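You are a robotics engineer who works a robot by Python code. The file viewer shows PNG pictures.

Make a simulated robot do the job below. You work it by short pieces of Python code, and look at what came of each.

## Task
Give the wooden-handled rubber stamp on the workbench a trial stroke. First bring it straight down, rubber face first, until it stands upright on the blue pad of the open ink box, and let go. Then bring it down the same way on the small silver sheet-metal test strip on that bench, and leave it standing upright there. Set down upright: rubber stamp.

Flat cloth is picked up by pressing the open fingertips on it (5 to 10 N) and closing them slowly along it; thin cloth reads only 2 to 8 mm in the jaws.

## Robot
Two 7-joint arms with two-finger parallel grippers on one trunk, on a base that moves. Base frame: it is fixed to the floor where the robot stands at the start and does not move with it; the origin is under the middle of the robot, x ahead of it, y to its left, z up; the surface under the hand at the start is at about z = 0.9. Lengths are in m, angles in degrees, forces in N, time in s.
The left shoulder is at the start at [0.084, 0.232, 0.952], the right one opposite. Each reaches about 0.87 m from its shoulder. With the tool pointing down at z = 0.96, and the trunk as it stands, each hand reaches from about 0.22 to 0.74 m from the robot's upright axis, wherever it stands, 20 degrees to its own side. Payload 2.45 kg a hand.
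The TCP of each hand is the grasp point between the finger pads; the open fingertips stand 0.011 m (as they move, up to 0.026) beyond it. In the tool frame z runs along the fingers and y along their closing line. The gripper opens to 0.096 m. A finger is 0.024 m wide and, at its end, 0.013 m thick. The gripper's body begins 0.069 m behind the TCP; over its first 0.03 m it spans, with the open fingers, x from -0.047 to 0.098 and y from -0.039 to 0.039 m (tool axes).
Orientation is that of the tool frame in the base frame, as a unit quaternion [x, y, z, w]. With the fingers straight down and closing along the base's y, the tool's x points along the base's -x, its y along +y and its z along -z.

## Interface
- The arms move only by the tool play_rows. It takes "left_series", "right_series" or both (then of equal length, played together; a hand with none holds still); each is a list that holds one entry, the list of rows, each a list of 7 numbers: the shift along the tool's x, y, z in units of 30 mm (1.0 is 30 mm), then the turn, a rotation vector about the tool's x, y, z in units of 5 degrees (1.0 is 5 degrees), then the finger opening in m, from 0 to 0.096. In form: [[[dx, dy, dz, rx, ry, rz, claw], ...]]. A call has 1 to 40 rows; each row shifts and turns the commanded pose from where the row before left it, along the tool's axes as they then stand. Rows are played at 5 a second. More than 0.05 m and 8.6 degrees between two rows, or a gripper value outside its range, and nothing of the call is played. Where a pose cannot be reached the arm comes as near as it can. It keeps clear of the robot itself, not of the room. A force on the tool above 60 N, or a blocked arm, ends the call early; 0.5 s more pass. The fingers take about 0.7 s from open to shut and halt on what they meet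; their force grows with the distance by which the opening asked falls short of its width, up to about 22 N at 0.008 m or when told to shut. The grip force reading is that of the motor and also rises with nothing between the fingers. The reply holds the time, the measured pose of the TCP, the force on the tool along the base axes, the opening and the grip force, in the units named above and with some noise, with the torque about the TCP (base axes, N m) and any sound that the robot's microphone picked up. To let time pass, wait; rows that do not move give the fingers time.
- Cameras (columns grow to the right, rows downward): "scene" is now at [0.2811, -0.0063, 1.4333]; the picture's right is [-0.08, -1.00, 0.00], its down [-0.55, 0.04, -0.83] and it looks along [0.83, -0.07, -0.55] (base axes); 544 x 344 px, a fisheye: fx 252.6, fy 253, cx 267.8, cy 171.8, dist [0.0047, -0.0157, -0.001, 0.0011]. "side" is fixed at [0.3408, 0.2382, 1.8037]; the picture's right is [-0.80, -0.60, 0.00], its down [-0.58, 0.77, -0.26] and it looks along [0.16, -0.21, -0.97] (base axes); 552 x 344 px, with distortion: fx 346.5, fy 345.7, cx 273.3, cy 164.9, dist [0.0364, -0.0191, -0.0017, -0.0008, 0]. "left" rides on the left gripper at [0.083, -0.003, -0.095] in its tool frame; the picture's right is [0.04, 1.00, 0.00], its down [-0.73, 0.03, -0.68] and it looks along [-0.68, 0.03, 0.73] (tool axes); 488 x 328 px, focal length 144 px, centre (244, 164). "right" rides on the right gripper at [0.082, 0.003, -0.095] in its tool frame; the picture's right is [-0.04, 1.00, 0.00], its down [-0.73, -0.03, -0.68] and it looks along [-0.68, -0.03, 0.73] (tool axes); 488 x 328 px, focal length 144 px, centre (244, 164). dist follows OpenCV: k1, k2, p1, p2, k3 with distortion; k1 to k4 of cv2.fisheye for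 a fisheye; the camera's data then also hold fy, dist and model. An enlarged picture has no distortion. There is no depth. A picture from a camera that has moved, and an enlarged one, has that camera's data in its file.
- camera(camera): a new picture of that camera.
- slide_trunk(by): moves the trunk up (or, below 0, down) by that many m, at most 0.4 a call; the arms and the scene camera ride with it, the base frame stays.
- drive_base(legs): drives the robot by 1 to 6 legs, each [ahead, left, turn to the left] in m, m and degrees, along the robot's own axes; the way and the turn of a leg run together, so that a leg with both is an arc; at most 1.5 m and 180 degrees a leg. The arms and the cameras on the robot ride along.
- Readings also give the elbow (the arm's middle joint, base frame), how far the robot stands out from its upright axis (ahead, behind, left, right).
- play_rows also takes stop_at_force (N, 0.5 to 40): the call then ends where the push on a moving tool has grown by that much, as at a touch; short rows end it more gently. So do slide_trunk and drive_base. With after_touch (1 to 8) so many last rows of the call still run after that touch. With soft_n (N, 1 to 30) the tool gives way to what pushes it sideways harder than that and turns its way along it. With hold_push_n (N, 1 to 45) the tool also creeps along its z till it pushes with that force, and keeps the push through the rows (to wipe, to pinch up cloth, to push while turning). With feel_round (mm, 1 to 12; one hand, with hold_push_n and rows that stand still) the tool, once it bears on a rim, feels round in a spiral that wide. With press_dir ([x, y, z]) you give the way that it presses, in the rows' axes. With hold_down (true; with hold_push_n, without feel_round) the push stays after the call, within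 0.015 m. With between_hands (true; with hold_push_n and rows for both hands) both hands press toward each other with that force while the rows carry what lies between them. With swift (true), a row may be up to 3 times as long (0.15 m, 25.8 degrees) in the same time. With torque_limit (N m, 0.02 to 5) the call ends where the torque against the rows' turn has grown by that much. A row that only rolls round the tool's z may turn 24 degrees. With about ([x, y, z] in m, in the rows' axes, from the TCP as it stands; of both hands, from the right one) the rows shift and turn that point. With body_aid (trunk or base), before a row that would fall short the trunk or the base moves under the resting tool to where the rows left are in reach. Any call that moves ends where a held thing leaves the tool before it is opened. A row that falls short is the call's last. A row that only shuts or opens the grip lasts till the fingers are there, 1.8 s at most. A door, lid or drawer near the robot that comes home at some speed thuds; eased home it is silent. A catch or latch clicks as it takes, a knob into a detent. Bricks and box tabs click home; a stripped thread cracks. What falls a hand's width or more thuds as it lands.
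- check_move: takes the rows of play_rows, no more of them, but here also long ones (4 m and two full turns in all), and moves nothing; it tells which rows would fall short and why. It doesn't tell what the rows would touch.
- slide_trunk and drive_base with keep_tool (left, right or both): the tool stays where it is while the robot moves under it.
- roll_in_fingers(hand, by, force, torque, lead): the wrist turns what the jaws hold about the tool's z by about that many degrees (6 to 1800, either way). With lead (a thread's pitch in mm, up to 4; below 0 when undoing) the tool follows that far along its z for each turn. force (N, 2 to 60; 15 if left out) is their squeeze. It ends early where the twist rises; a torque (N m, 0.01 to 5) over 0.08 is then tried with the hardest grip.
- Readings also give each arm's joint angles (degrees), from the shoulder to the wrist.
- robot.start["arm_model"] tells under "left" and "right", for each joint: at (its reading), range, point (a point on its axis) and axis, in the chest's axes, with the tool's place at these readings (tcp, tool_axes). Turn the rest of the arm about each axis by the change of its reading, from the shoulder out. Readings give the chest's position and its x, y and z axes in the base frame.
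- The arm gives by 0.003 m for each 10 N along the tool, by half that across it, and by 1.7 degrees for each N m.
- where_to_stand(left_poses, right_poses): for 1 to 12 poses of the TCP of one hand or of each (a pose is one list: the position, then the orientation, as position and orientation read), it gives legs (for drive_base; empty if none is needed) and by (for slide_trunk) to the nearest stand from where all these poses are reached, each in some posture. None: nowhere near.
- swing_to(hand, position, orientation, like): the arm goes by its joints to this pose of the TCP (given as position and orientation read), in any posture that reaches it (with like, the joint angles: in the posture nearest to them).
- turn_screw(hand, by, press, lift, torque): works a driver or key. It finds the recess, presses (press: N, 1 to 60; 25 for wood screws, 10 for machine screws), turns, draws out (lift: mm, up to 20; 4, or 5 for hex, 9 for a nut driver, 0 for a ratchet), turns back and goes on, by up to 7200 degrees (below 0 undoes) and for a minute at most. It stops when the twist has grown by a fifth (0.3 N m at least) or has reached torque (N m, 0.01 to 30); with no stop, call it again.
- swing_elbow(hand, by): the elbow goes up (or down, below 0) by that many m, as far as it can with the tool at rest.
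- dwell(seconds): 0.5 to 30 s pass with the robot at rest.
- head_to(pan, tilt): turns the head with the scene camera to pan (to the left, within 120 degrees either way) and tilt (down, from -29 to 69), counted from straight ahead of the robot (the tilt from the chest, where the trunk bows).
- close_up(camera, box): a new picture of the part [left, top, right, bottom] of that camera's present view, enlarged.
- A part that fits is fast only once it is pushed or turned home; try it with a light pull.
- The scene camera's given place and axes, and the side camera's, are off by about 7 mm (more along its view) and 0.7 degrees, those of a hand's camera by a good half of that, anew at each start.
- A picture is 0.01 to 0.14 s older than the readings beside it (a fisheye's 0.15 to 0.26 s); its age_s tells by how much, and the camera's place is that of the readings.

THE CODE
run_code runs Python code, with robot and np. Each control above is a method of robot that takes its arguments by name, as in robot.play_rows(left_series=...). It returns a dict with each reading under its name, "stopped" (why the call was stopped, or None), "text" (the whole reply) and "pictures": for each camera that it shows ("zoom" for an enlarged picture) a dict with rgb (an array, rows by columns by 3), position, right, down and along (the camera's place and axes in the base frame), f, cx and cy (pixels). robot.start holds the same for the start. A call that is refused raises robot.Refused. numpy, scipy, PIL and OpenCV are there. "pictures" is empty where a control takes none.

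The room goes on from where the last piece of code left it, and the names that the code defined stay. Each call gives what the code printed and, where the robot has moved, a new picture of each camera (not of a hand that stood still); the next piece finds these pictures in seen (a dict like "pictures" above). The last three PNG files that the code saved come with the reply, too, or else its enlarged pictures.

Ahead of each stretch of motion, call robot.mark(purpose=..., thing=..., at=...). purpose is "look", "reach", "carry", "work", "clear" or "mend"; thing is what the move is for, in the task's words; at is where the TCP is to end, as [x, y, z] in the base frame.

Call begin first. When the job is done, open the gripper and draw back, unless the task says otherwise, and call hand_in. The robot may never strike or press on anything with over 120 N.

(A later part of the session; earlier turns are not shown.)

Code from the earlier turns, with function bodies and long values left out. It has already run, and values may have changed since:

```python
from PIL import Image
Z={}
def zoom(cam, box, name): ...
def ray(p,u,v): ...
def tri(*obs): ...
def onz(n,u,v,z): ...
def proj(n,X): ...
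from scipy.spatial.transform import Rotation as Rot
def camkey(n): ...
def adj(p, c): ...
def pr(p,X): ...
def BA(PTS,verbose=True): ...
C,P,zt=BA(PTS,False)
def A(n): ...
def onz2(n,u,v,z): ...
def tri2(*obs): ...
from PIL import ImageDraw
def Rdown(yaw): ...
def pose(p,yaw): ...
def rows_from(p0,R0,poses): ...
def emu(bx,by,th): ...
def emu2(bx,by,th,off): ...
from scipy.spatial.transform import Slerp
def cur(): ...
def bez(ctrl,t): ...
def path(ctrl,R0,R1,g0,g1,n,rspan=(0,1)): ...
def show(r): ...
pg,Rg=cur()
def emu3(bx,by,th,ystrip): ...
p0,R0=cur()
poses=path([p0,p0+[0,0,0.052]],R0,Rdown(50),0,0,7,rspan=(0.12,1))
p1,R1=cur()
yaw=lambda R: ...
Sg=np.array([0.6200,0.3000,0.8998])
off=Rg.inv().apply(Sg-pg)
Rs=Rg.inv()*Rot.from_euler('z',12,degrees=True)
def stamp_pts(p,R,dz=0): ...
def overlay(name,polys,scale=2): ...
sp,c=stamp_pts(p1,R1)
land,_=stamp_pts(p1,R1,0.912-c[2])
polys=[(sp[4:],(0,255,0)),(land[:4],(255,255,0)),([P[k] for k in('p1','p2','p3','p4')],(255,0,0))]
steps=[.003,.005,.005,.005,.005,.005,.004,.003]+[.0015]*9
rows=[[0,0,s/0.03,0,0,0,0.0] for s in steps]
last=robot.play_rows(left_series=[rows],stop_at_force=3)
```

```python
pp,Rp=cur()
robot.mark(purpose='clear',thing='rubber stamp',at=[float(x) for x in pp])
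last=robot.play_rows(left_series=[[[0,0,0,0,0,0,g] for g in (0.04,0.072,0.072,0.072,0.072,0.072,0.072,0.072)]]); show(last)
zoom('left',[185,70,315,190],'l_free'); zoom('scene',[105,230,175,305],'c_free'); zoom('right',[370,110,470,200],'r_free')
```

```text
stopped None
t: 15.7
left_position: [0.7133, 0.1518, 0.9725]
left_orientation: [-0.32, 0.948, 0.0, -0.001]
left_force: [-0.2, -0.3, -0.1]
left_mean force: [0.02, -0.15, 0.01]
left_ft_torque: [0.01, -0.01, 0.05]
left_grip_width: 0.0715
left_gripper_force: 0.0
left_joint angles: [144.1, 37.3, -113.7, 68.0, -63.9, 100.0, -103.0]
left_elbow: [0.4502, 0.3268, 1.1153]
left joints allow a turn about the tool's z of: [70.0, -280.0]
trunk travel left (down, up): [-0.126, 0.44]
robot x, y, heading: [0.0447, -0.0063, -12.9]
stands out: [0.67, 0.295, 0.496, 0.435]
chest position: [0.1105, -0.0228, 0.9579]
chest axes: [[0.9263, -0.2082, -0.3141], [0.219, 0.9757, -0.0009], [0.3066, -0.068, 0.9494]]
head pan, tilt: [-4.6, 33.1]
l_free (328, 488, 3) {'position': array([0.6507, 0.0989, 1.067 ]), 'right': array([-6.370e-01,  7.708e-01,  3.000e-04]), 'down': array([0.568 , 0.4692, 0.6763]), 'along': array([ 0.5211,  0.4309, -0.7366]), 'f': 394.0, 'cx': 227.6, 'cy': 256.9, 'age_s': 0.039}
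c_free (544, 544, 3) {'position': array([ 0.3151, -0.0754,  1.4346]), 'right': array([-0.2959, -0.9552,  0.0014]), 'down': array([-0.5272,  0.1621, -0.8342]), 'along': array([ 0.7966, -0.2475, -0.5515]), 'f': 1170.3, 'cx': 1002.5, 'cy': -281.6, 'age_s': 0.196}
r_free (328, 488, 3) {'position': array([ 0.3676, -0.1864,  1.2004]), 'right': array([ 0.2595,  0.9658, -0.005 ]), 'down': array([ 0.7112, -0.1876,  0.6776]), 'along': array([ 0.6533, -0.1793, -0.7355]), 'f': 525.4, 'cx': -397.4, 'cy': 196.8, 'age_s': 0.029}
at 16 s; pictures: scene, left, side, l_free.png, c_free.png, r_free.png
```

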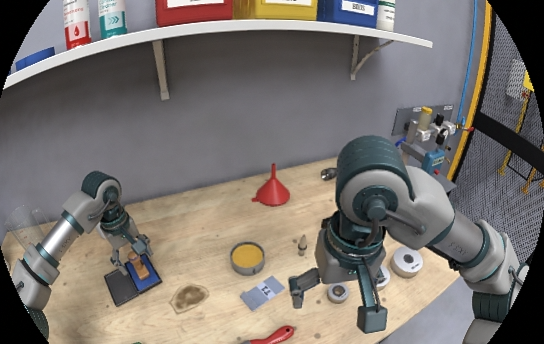

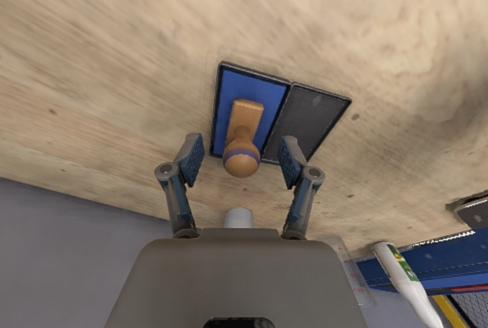

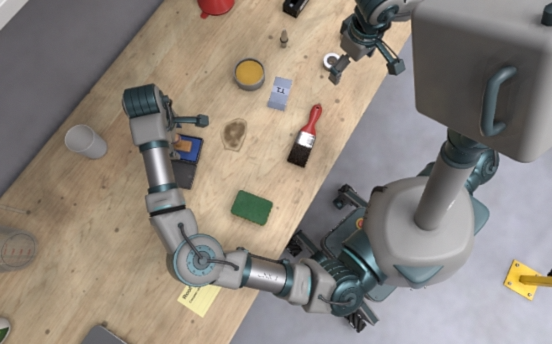

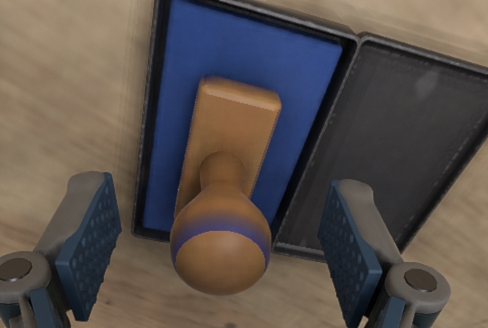

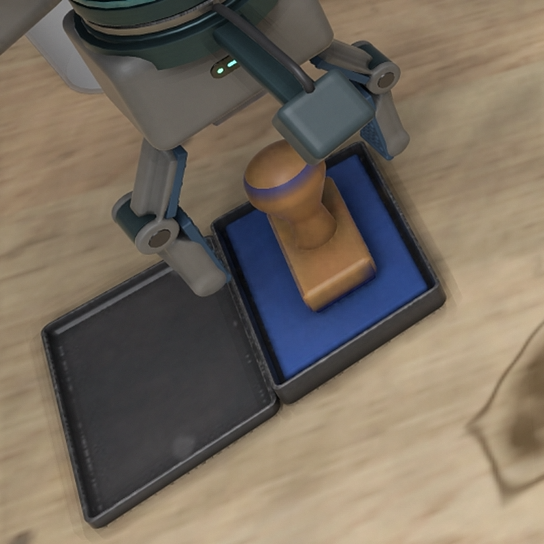

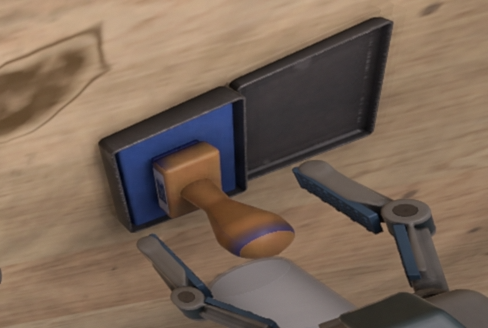

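```python
zoom('scene',[225,235,300,315],'c_strip2'); zoom('side',[250,65,310,120],'s_strip2'); zoom('right',[255,115,320,170],'r_strip2')
far=(P['st1']+P['st2'])/2; hem=(P['st5']+P['st6'])/2
TG=(far+hem)/2; TG[2]=0.9006
dirv=(P['st1']-P['st4']+P['st2']-P['st3']); sy=np.degrees(np.arctan2(dirv[1],dirv[0]))
print(TG,sy,np.linalg.norm((far-hem)[:2]))
Rt=Rdown(sy+12)
pt=TG-Rt.apply(off); print('tcp at strip',pt)
land,_=stamp_pts(pt,Rt)
polys=[(land[:4],(255,255,0)),([P[k] for k in('st1','st2','st3','st4')],(255,0,0))]
for n in ('c_strip2','s_strip2','r_strip2'): overlay(n,polys,1)
p0,R0=cur()
over=np.array([pt[0],pt[1],1.0])
def carry(p0,R0):
    up=[(p0+[0,0,h],R0,0.0) for h in (0.003,0.011,0.022)]
    q=up[-1][0]
    ctrl=[q,q+[0,0,0.035],(q+over)/2+[0,0,0.03],over+[0,0,0.03],over]
    ts=np.linspace(0,1,400); pts=np.array([bez(ctrl,t) for t in ts])
    L=np.concatenate([[0],np.cumsum(np.linalg.norm(np.diff(pts,axis=0),axis=1))]); L/=L[-1]
    v=np.array([.45,.65,.85]+[1]*9+[.85,.65,.45,.28,.12]); s=np.cumsum(v)/v.sum()
    sl=Slerp([0,1],Rot.concatenate([R0,Rt]))
    return up+[(np.array([np.interp(a,L,pts[:,k]) for k in range(3)]),sl(min(a,1)),0.0) for a in s]
poses=carry(p0,R0)
rows=rows_from(p0,R0,poses+[(pt,Rt,0.0),(pt+[0,0,0.11],Rt,0.07)])
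print(np.round(rows,2)); print(robot.check_move(left_series=[rows])['text'])
print(last['right_position'])
```

```text
c_strip2 (544, 544, 3) {'position': array([ 0.3151, -0.0754,  1.4346]), 'right': array([-0.2959, -0.9552,  0.0014]), 'down': array([-0.5272,  0.1621, -0.8342]), 'along': array([ 0.7966, -0.2475, -0.5515]), 'f': 1402.8, 'cx': 305.8, 'cy': -358.0, 'age_s': 0.196}
s_strip2 (347, 552, 3) {'position': array([0.3408, 0.2382, 1.8037]), 'right': array([-0.8024, -0.5968,  0.    ]), 'down': array([-0.576 ,  0.7744, -0.2618]), 'along': array([ 0.1563, -0.2101, -0.9651]), 'f': 2192.7, 'cx': 233.5, 'cy': 630.7, 'age_s': 0.03}
r_strip2 (328, 488, 3) {'position': array([ 0.3676, -0.1864,  1.2004]), 'right': array([ 0.2595,  0.9658, -0.005 ]), 'down': array([ 0.7112, -0.1876,  0.6776]), 'along': array([ 0.6533, -0.1793, -0.7355]), 'f': 859.7, 'cx': -15.4, 'cy': 292.2, 'age_s': 0.029}
[ 0.59763798 -0.14853792  0.9006    ] -67.27952543309115 0.08538660707432036
tcp at strip [ 0.60094942 -0.14762059  0.95879925]
[[ 0.    0.   -0.1   0.    0.    0.    0.  ]
 [ 0.    0.   -0.27  0.    0.    0.    0.  ]
 [ 0.    0.   -0.37  0.    0.    0.    0.  ]
 [ 0.15 -0.1  -0.32 -0.   -0.    0.63  0.  ]
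 [ 0.4  -0.28 -0.24 -0.   -0.    0.9   0.  ]
 [ 0.53 -0.44 -0.17 -0.   -0.    1.18  0.  ]
 [ 0.58 -0.6  -0.12 -0.   -0.    1.39  0.  ]
 [ 0.51 -0.67 -0.08 -0.   -0.    1.39  0.  ]
 [ 0.42 -0.72 -0.05 -0.   -0.    1.39  0.  ]
 [ 0.33 -0.77 -0.03 -0.   -0.    1.39  0.  ]
 [ 0.24 -0.81 -0.01 -0.   -0.    1.39  0.  ]
 [ 0.14 -0.83  0.01 -0.   -0.    1.39  0.  ]
 [ 0.04 -0.84  0.03 -0.   -0.    1.39  0.  ]
 [-0.06 -0.84  0.05 -0.   -0.    1.39  0.  ]
 [-0.17 -0.82  0.08 -0.   -0.    1.39  0.  ]
 [-0.22 -0.67  0.11 -0.   -0.    1.18  0.  ]
 [-0.22 -0.48  0.13 -0.   -0.    0.9   0.  ]
 [-0.16 -0.3   0.16 -0.   -0.    0.63  0.  ]
 [-0.08 -0.13  0.17 -0.   -0.    0.39  0.  ]
 [-0.01 -0.02  0.1  -0.   -0.    0.17  0.  ]
 [-0.    0.    1.37 -0.   -0.    0.    0.  ]
 [ 0.    0.   -3.67  0.    0.    0.    0.07]]
every row is in reach
[0.4486, -0.2089, 1.1054]
at 16 s; pictures: scene, side, ov_c_strip2.png, ov_s_strip2.png, ov_r_strip2.png
```

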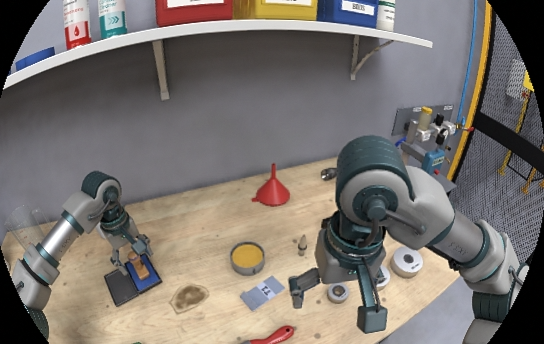

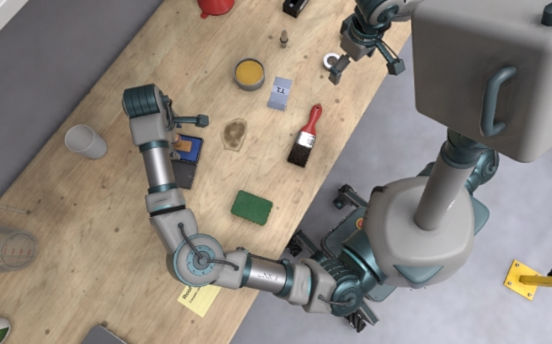

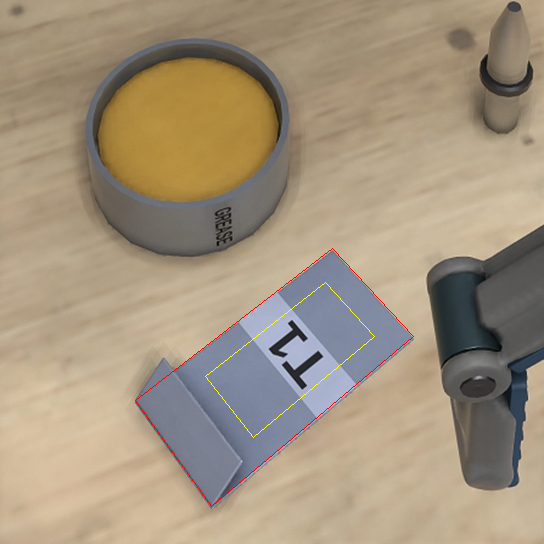

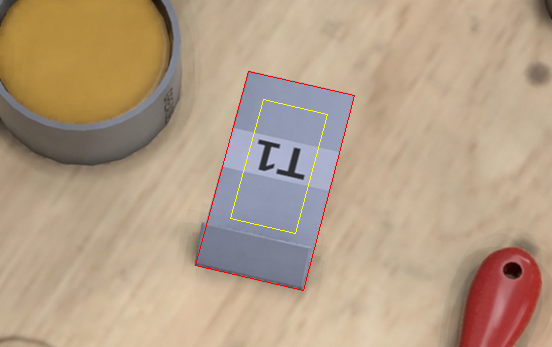

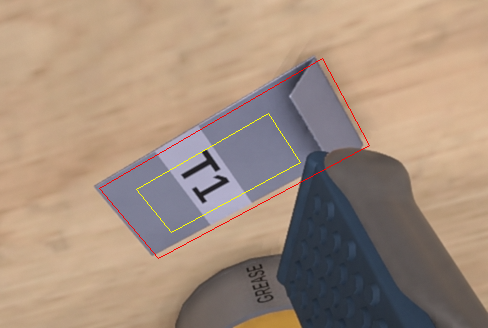

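```python
robot.mark(purpose='reach',thing='rubber stamp',at=[float(x) for x in p0])
last=robot.play_rows(left_series=[[[0,0,0,0,0,0,g] for g in (0.04,0.0)]])
print(last['stopped'],last['left_position'],last['left_grip_width'],last['left_gripper_force'],last['left_force'])
if last['stopped'] is None and 0.027<last['left_grip_width']<0.033:
    p0,R0=cur()
    robot.mark(purpose='carry',thing='rubber stamp',at=[float(x) for x in pt])
    last=robot.play_rows(left_series=[rows_from(p0,R0,carry(p0,R0))]); show(last)
    zoom('left',[180,45,320,185],'l_o2'); zoom('scene',[220,225,300,315],'c_o2'); zoom('right',[250,115,335,190],'r_o2')
    p1,R1=cur(); sp,c=stamp_pts(p1,R1); print('face centre',c,'target',TG,'yaw',yaw(R1))
    land,_=stamp_pts(p1,R1,0.9006-c[2])
    polys=[(sp[4:],(0,255,0)),(land[:4],(255,255,0)),([P[k] for k in('st1','st2','st3','st4')],(255,0,0))]
    for n in ('l_o2','c_o2','r_o2'): overlay(n,polys)
```

```text
None [0.7129, 0.1518, 0.9728] 0.03 21.4 [0.3, -0.2, 1.9]
stopped None
t: 22.6
left_position: [0.5994, -0.1467, 0.9983]
left_orientation: [0.462, 0.887, 0.001, 0.003]
left_force: [-0.6, 0.3, 0.2]
left_ft_torque: [0.02, -0.03, 0.04]
left_grip_width: 0.03
left_gripper_force: 21.8
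left_joint angles: [139.4, 4.9, -95.7, 61.2, -61.7, 101.9, -164.7]
left_elbow: [0.4649, 0.135, 1.1288]
left joints allow a turn about the tool's z of: [10.0, -360.0]
trunk travel left (down, up): [-0.126, 0.44]
robot x, y, heading: [0.0447, -0.0063, -12.9]
stands out: [0.626, 0.295, 0.303, 0.437]
chest position: [0.1122, -0.0237, 0.9574]
chest axes: [[0.9256, -0.2075, -0.3166], [0.219, 0.9757, 0.0008], [0.3088, -0.0701, 0.9485]]
head pan, tilt: [-4.6, 33.1]
l_o2 (328, 488, 3) {'position': array([ 0.5496, -0.0821,  1.0935]), 'right': array([0.7963, 0.6049, 0.0048]), 'down': array([ 0.4397, -0.5843,  0.6821]), 'along': array([ 0.4155, -0.541 , -0.7313]), 'f': 337.7, 'cx': 229.9, 'cy': 278.8, 'age_s': 0.039}
c_o2 (544, 544, 3) {'position': array([ 0.3163, -0.0782,  1.4329]), 'right': array([-2.959e-01, -9.552e-01, -3.000e-04]), 'down': array([-0.5269,  0.1635, -0.834 ]), 'along': array([ 0.7968, -0.2466, -0.5517]), 'f': 1262.2, 'cx': 316.9, 'cy': -269.5, 'age_s': 0.195}
r_o2 (328, 488, 3) {'position': array([ 0.3677, -0.1889,  1.201 ]), 'right': array([ 2.581e-01,  9.662e-01, -4.000e-04]), 'down': array([ 0.7105, -0.1895,  0.6776]), 'along': array([ 0.6546, -0.1752, -0.7354]), 'f': 630.4, 'cx': 31.9, 'cy': 214.3, 'age_s': 0.029}
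face centre [ 0.59645614 -0.14769004  0.94008219] target [ 0.59763798 -0.14853792  0.9006    ] yaw -55.02669489562365
at 23 s; pictures: scene, left, side, ov_l_o2.png, ov_c_o2.png, ov_r_o2.png
```

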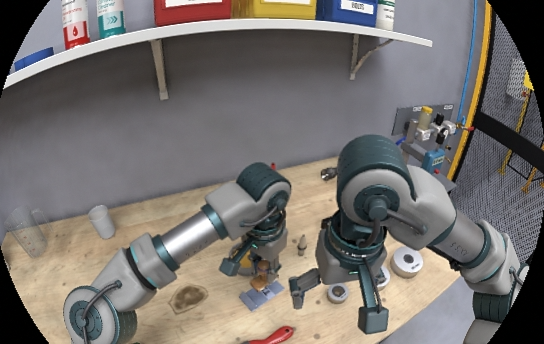

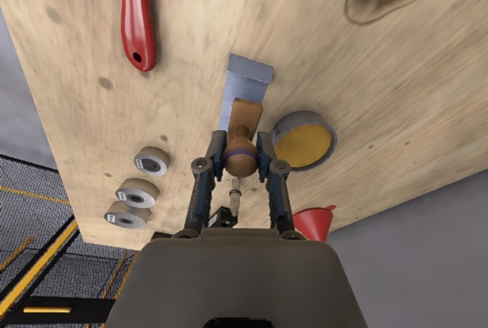

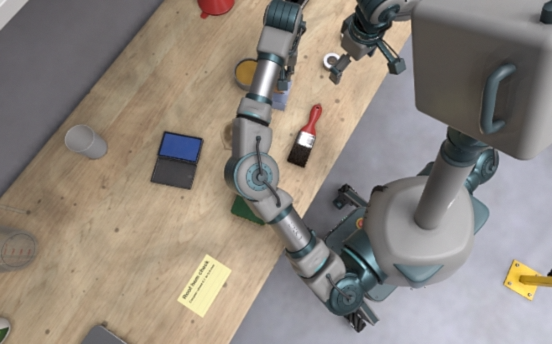

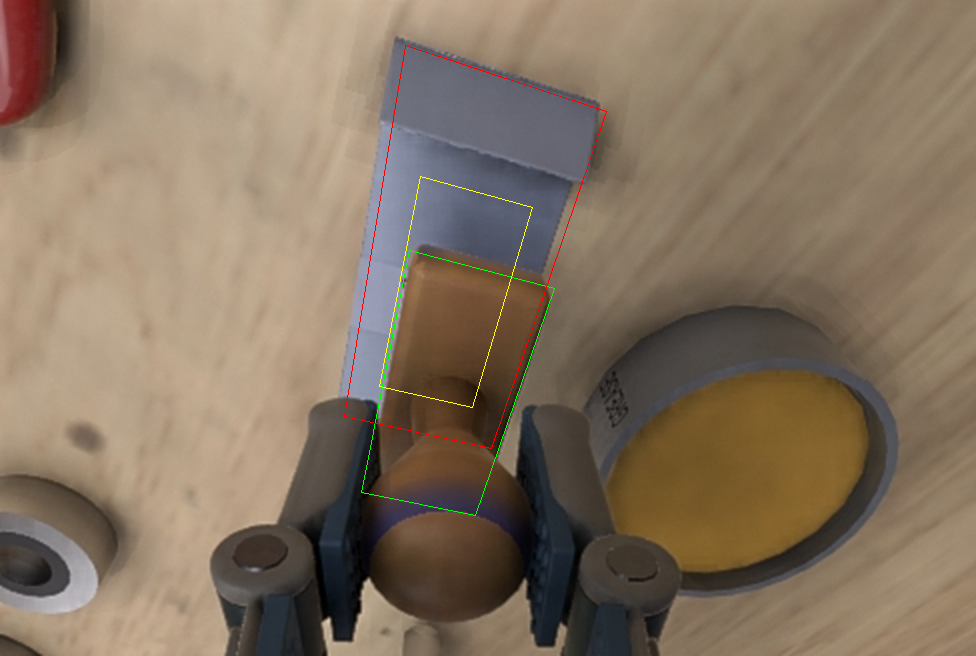

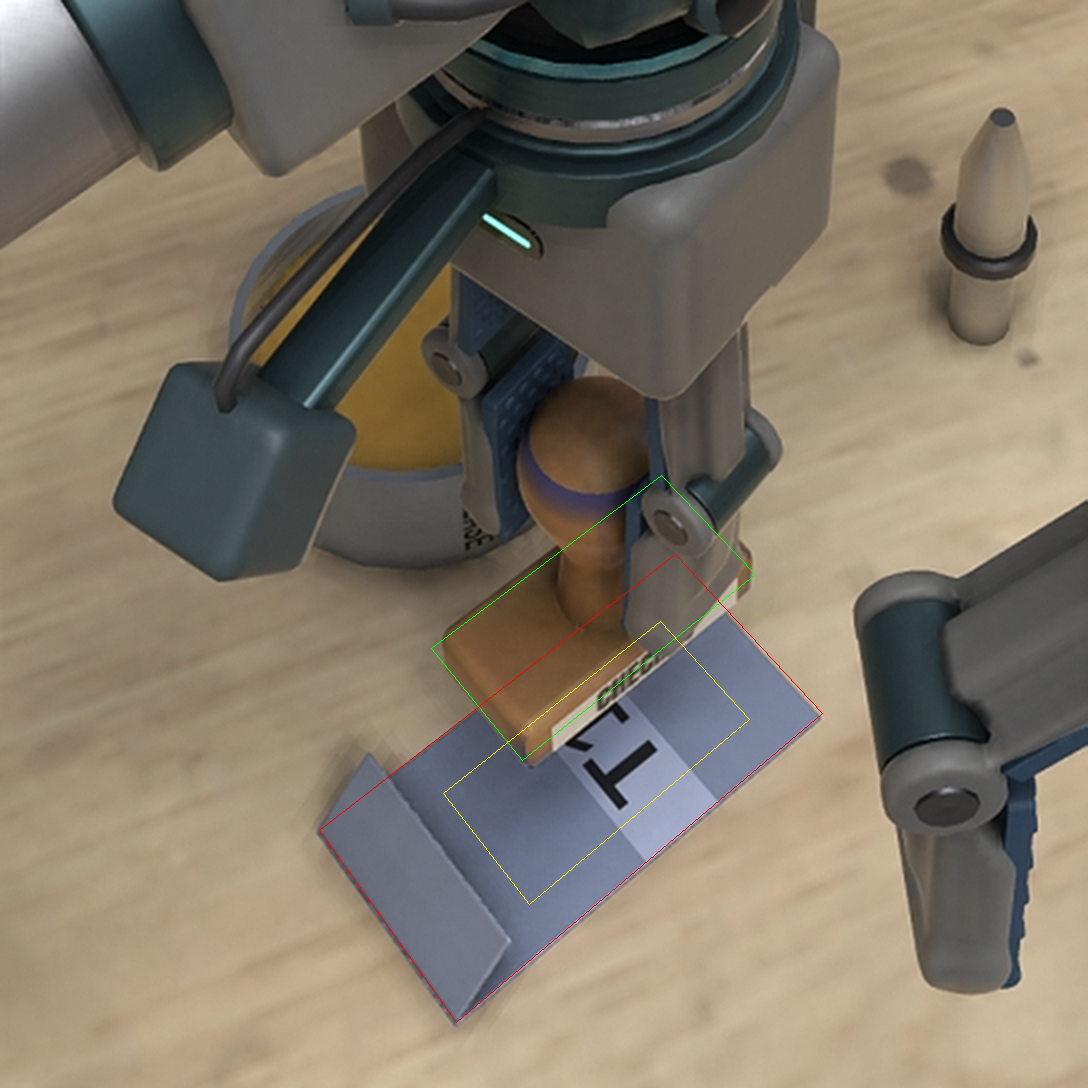

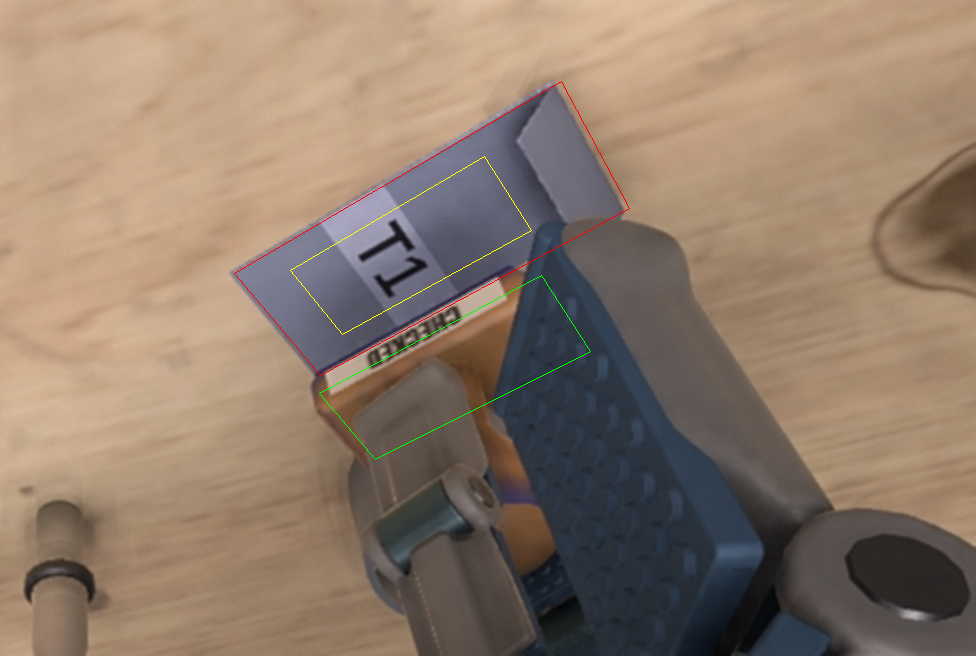

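```python
steps=[.003,.005,.005,.005,.005,.005,.004,.003]+[.0015]*8
rows=[[0,0,s/0.03,0,0,0,0.0] for s in steps]
last=robot.play_rows(left_series=[rows],stop_at_force=3); show(last)
zoom('left',[180,45,320,185],'l_d2'); zoom('scene',[225,240,295,315],'c_d2'); zoom('right',[250,115,335,190],'r_d2')
```

```text
stopped stopped in row 14 (left hand): the force on the tool changed by as much as was asked; the commanded pose now lies on the row's line, as far along as the tool got
t: 25.8
left_position: [0.6007, -0.1475, 0.96]
left_orientation: [0.462, 0.887, 0.003, 0.002]
left_force: [0.3, 0.0, 2.6]
left_ft_torque: [0.02, 0.09, -0.01]
left_grip_width: 0.03
left_gripper_force: 22.6
left_joint angles: [136.2, 6.9, -96.6, 66.7, -63.7, 98.0, -162.2]
left_elbow: [0.4767, 0.1468, 1.11]
left joints allow a turn about the tool's z of: [10.0, -360.0]
trunk travel left (down, up): [-0.125, 0.442]
robot x, y, heading: [0.0447, -0.0063, -12.9]
stands out: [0.626, 0.295, 0.314, 0.437]
chest position: [0.112, -0.0238, 0.9574]
chest axes: [[0.9256, -0.2075, -0.3164], [0.219, 0.9757, 0.001], [0.3086, -0.0702, 0.9486]]
head pan, tilt: [-4.6, 33.1]
stopped in row 14 (left hand): the force on the tool changed by as much as was asked; the commanded pose now lies on the row's line, as far along as the tool got
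l_d2 (328, 488, 3) {'position': array([ 0.5498, -0.082 ,  1.0543]), 'right': array([0.7953, 0.6062, 0.0043]), 'down': array([ 0.4415, -0.584 ,  0.6812]), 'along': array([ 0.4154, -0.5398, -0.7321]), 'f': 337.7, 'cx': 229.9, 'cy': 278.8, 'age_s': 0.034}
c_d2 (544, 544, 3) {'position': array([ 0.3159, -0.0783,  1.433 ]), 'right': array([-2.959e-01, -9.552e-01, -5.000e-04]), 'down': array([-0.5267,  0.1636, -0.8341]), 'along': array([ 0.7969, -0.2465, -0.5515]), 'f': 1484.6, 'cx': 324.8, 'cy': -410.5, 'age_s': 0.191}
r_d2 (328, 488, 3) {'position': array([ 0.3676, -0.189 ,  1.2009]), 'right': array([ 2.581e-01,  9.661e-01, -4.000e-04]), 'down': array([ 0.7106, -0.1895,  0.6776]), 'along': array([ 0.6546, -0.1752, -0.7354]), 'f': 630.4, 'cx': 31.9, 'cy': 214.3, 'age_s': 0.025}
at 26 s; pictures: scene, left, side, l_d2.png, c_d2.png, r_d2.png
```

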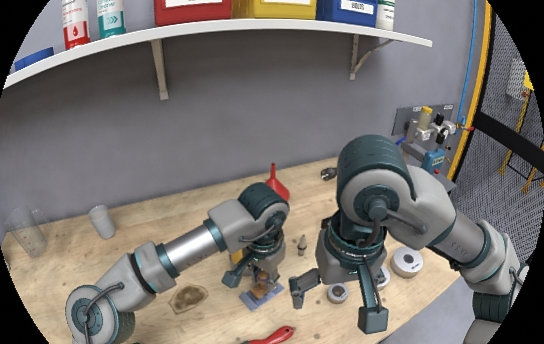

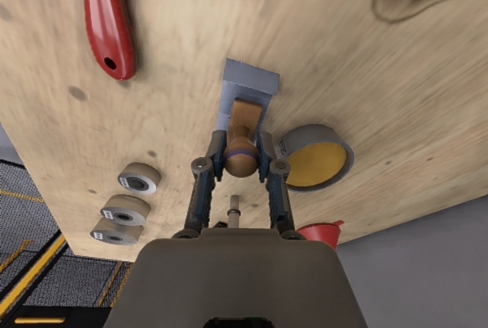

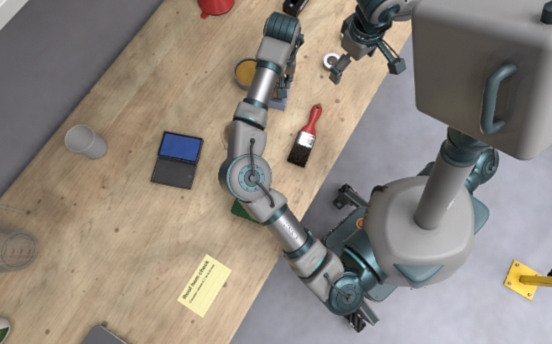

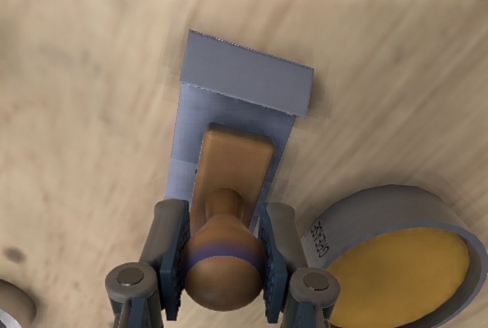

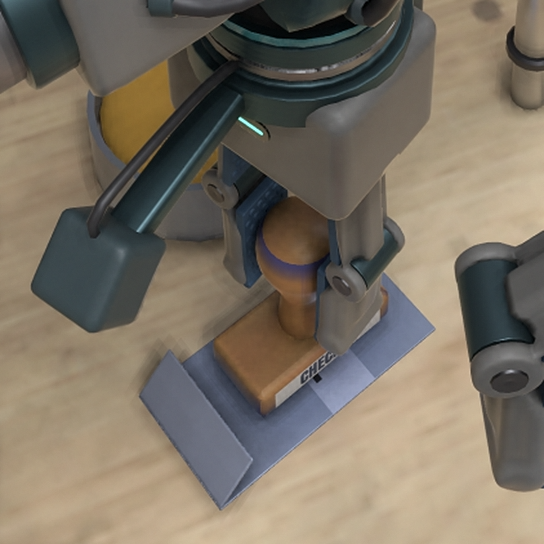

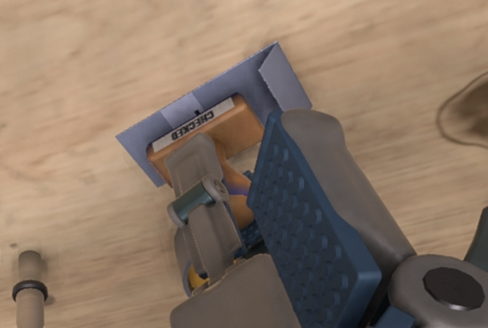

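```python
p0,R0=cur()
end=np.array([0.595,-0.06,1.09])
poses=[(p0,R0,0.04),(p0,R0,0.056),(p0,R0,0.056),(p0+[0,0,.006],R0,0.056),(p0+[0,0,.02],R0,0.06),(p0+[0,0,.04],R0,0.07),(p0+[0,0,.062],R0,0.085)]
q=poses[-1][0]; sl=Slerp([0,1],Rot.concatenate([R0,Rdown(-40)]))
for t in (0.2,0.42,0.63,0.81,0.94,1.0):
    poses.append((bez([q,q+[0,0.005,0.055],end],t),sl(t),0.096))
rows=rows_from(p0,R0,poses)
chk=robot.check_move(left_series=[rows])['text']; print(chk)
if 'every row' in chk:
    robot.mark(purpose='clear',thing='rubber stamp',at=[float(x) for x in end])
    last=robot.play_rows(left_series=[rows]); show(last)
    zoom('scene',[225,240,300,315],'c_end'); zoom('right',[250,115,335,190],'r_end'); zoom('side',[245,55,315,120],'s_end')
```

```text
every row is in reach
stopped None
t: 29.9
left_position: [0.5945, -0.0595, 1.0895]
left_orientation: [0.345, 0.939, -0.003, 0.002]
left_force: [-0.3, 0.0, -0.2]
left_ft_torque: [0.0, 0.03, -0.03]
left_grip_width: 0.0961
left_gripper_force: 0.2
left_joint angles: [147.9, 13.9, -94.1, 61.7, -57.7, 111.7, -154.8]
left_elbow: [0.4474, 0.1957, 1.164]
left joints allow a turn about the tool's z of: [10.0, -350.0]
trunk travel left (down, up): [-0.125, 0.442]
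robot x, y, heading: [0.0447, -0.0063, -12.8]
stands out: [0.603, 0.295, 0.357, 0.436]
chest position: [0.1121, -0.0233, 0.9548]
chest axes: [[0.9245, -0.2074, -0.3199], [0.219, 0.9757, 0.0004], [0.312, -0.0705, 0.9475]]
head pan, tilt: [-4.6, 33.1]
c_end (544, 544, 3) {'position': array([ 0.3183, -0.078 ,  1.4307]), 'right': array([-0.2958, -0.9552,  0.    ]), 'down': array([-0.5269,  0.1631, -0.8341]), 'along': array([ 0.7968, -0.2468, -0.5516]), 'f': 1484.6, 'cx': 307.7, 'cy': -410.5, 'age_s': 0.19}
r_end (328, 488, 3) {'position': array([ 0.3678, -0.1884,  1.201 ]), 'right': array([ 0.258 ,  0.9662, -0.001 ]), 'down': array([ 0.7106, -0.1891,  0.6777]), 'along': array([ 0.6546, -0.1756, -0.7354]), 'f': 630.4, 'cx': 31.9, 'cy': 214.3, 'age_s': 0.024}
s_end (347, 552, 3) {'position': array([0.3408, 0.2382, 1.8037]), 'right': array([-0.8024, -0.5968,  0.    ]), 'down': array([-0.576 ,  0.7744, -0.2618]), 'along': array([ 0.1563, -0.2101, -0.9651]), 'f': 1855.5, 'cx': 240.0, 'cy': 587.0, 'age_s': 0.024}
at 30 s; pictures: scene, left, side, c_end.png, r_end.png, s_end.png
```

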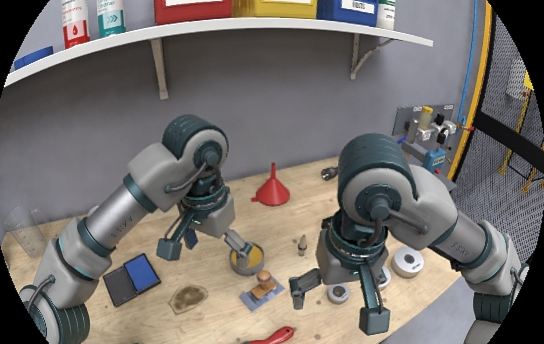

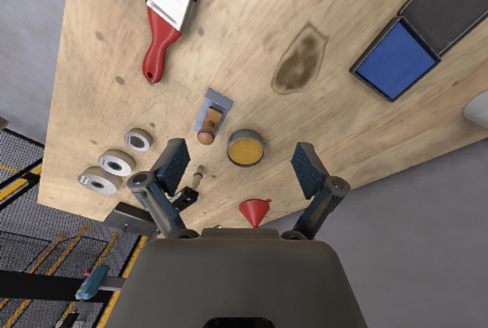

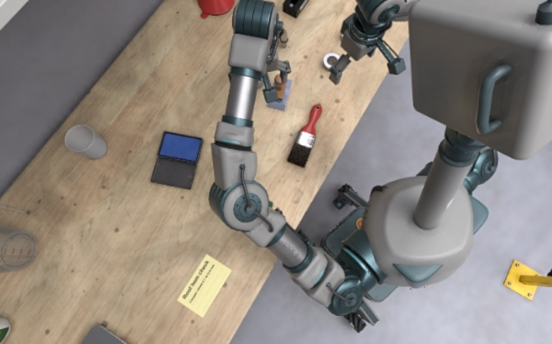

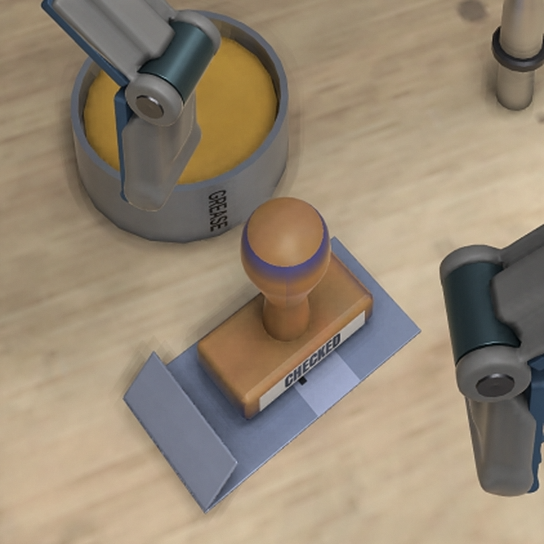

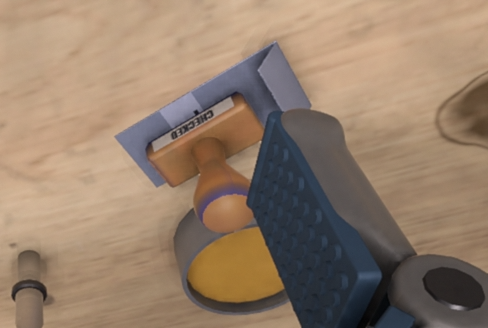

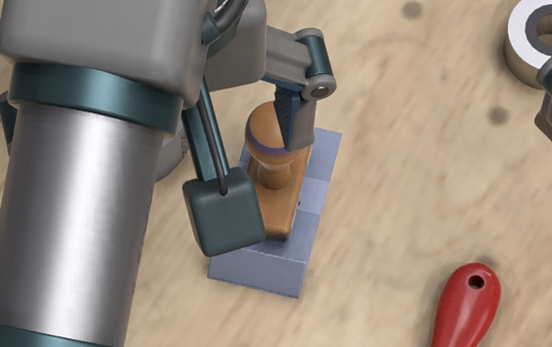

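Request:
hand_in()

```text
Handed in.
```

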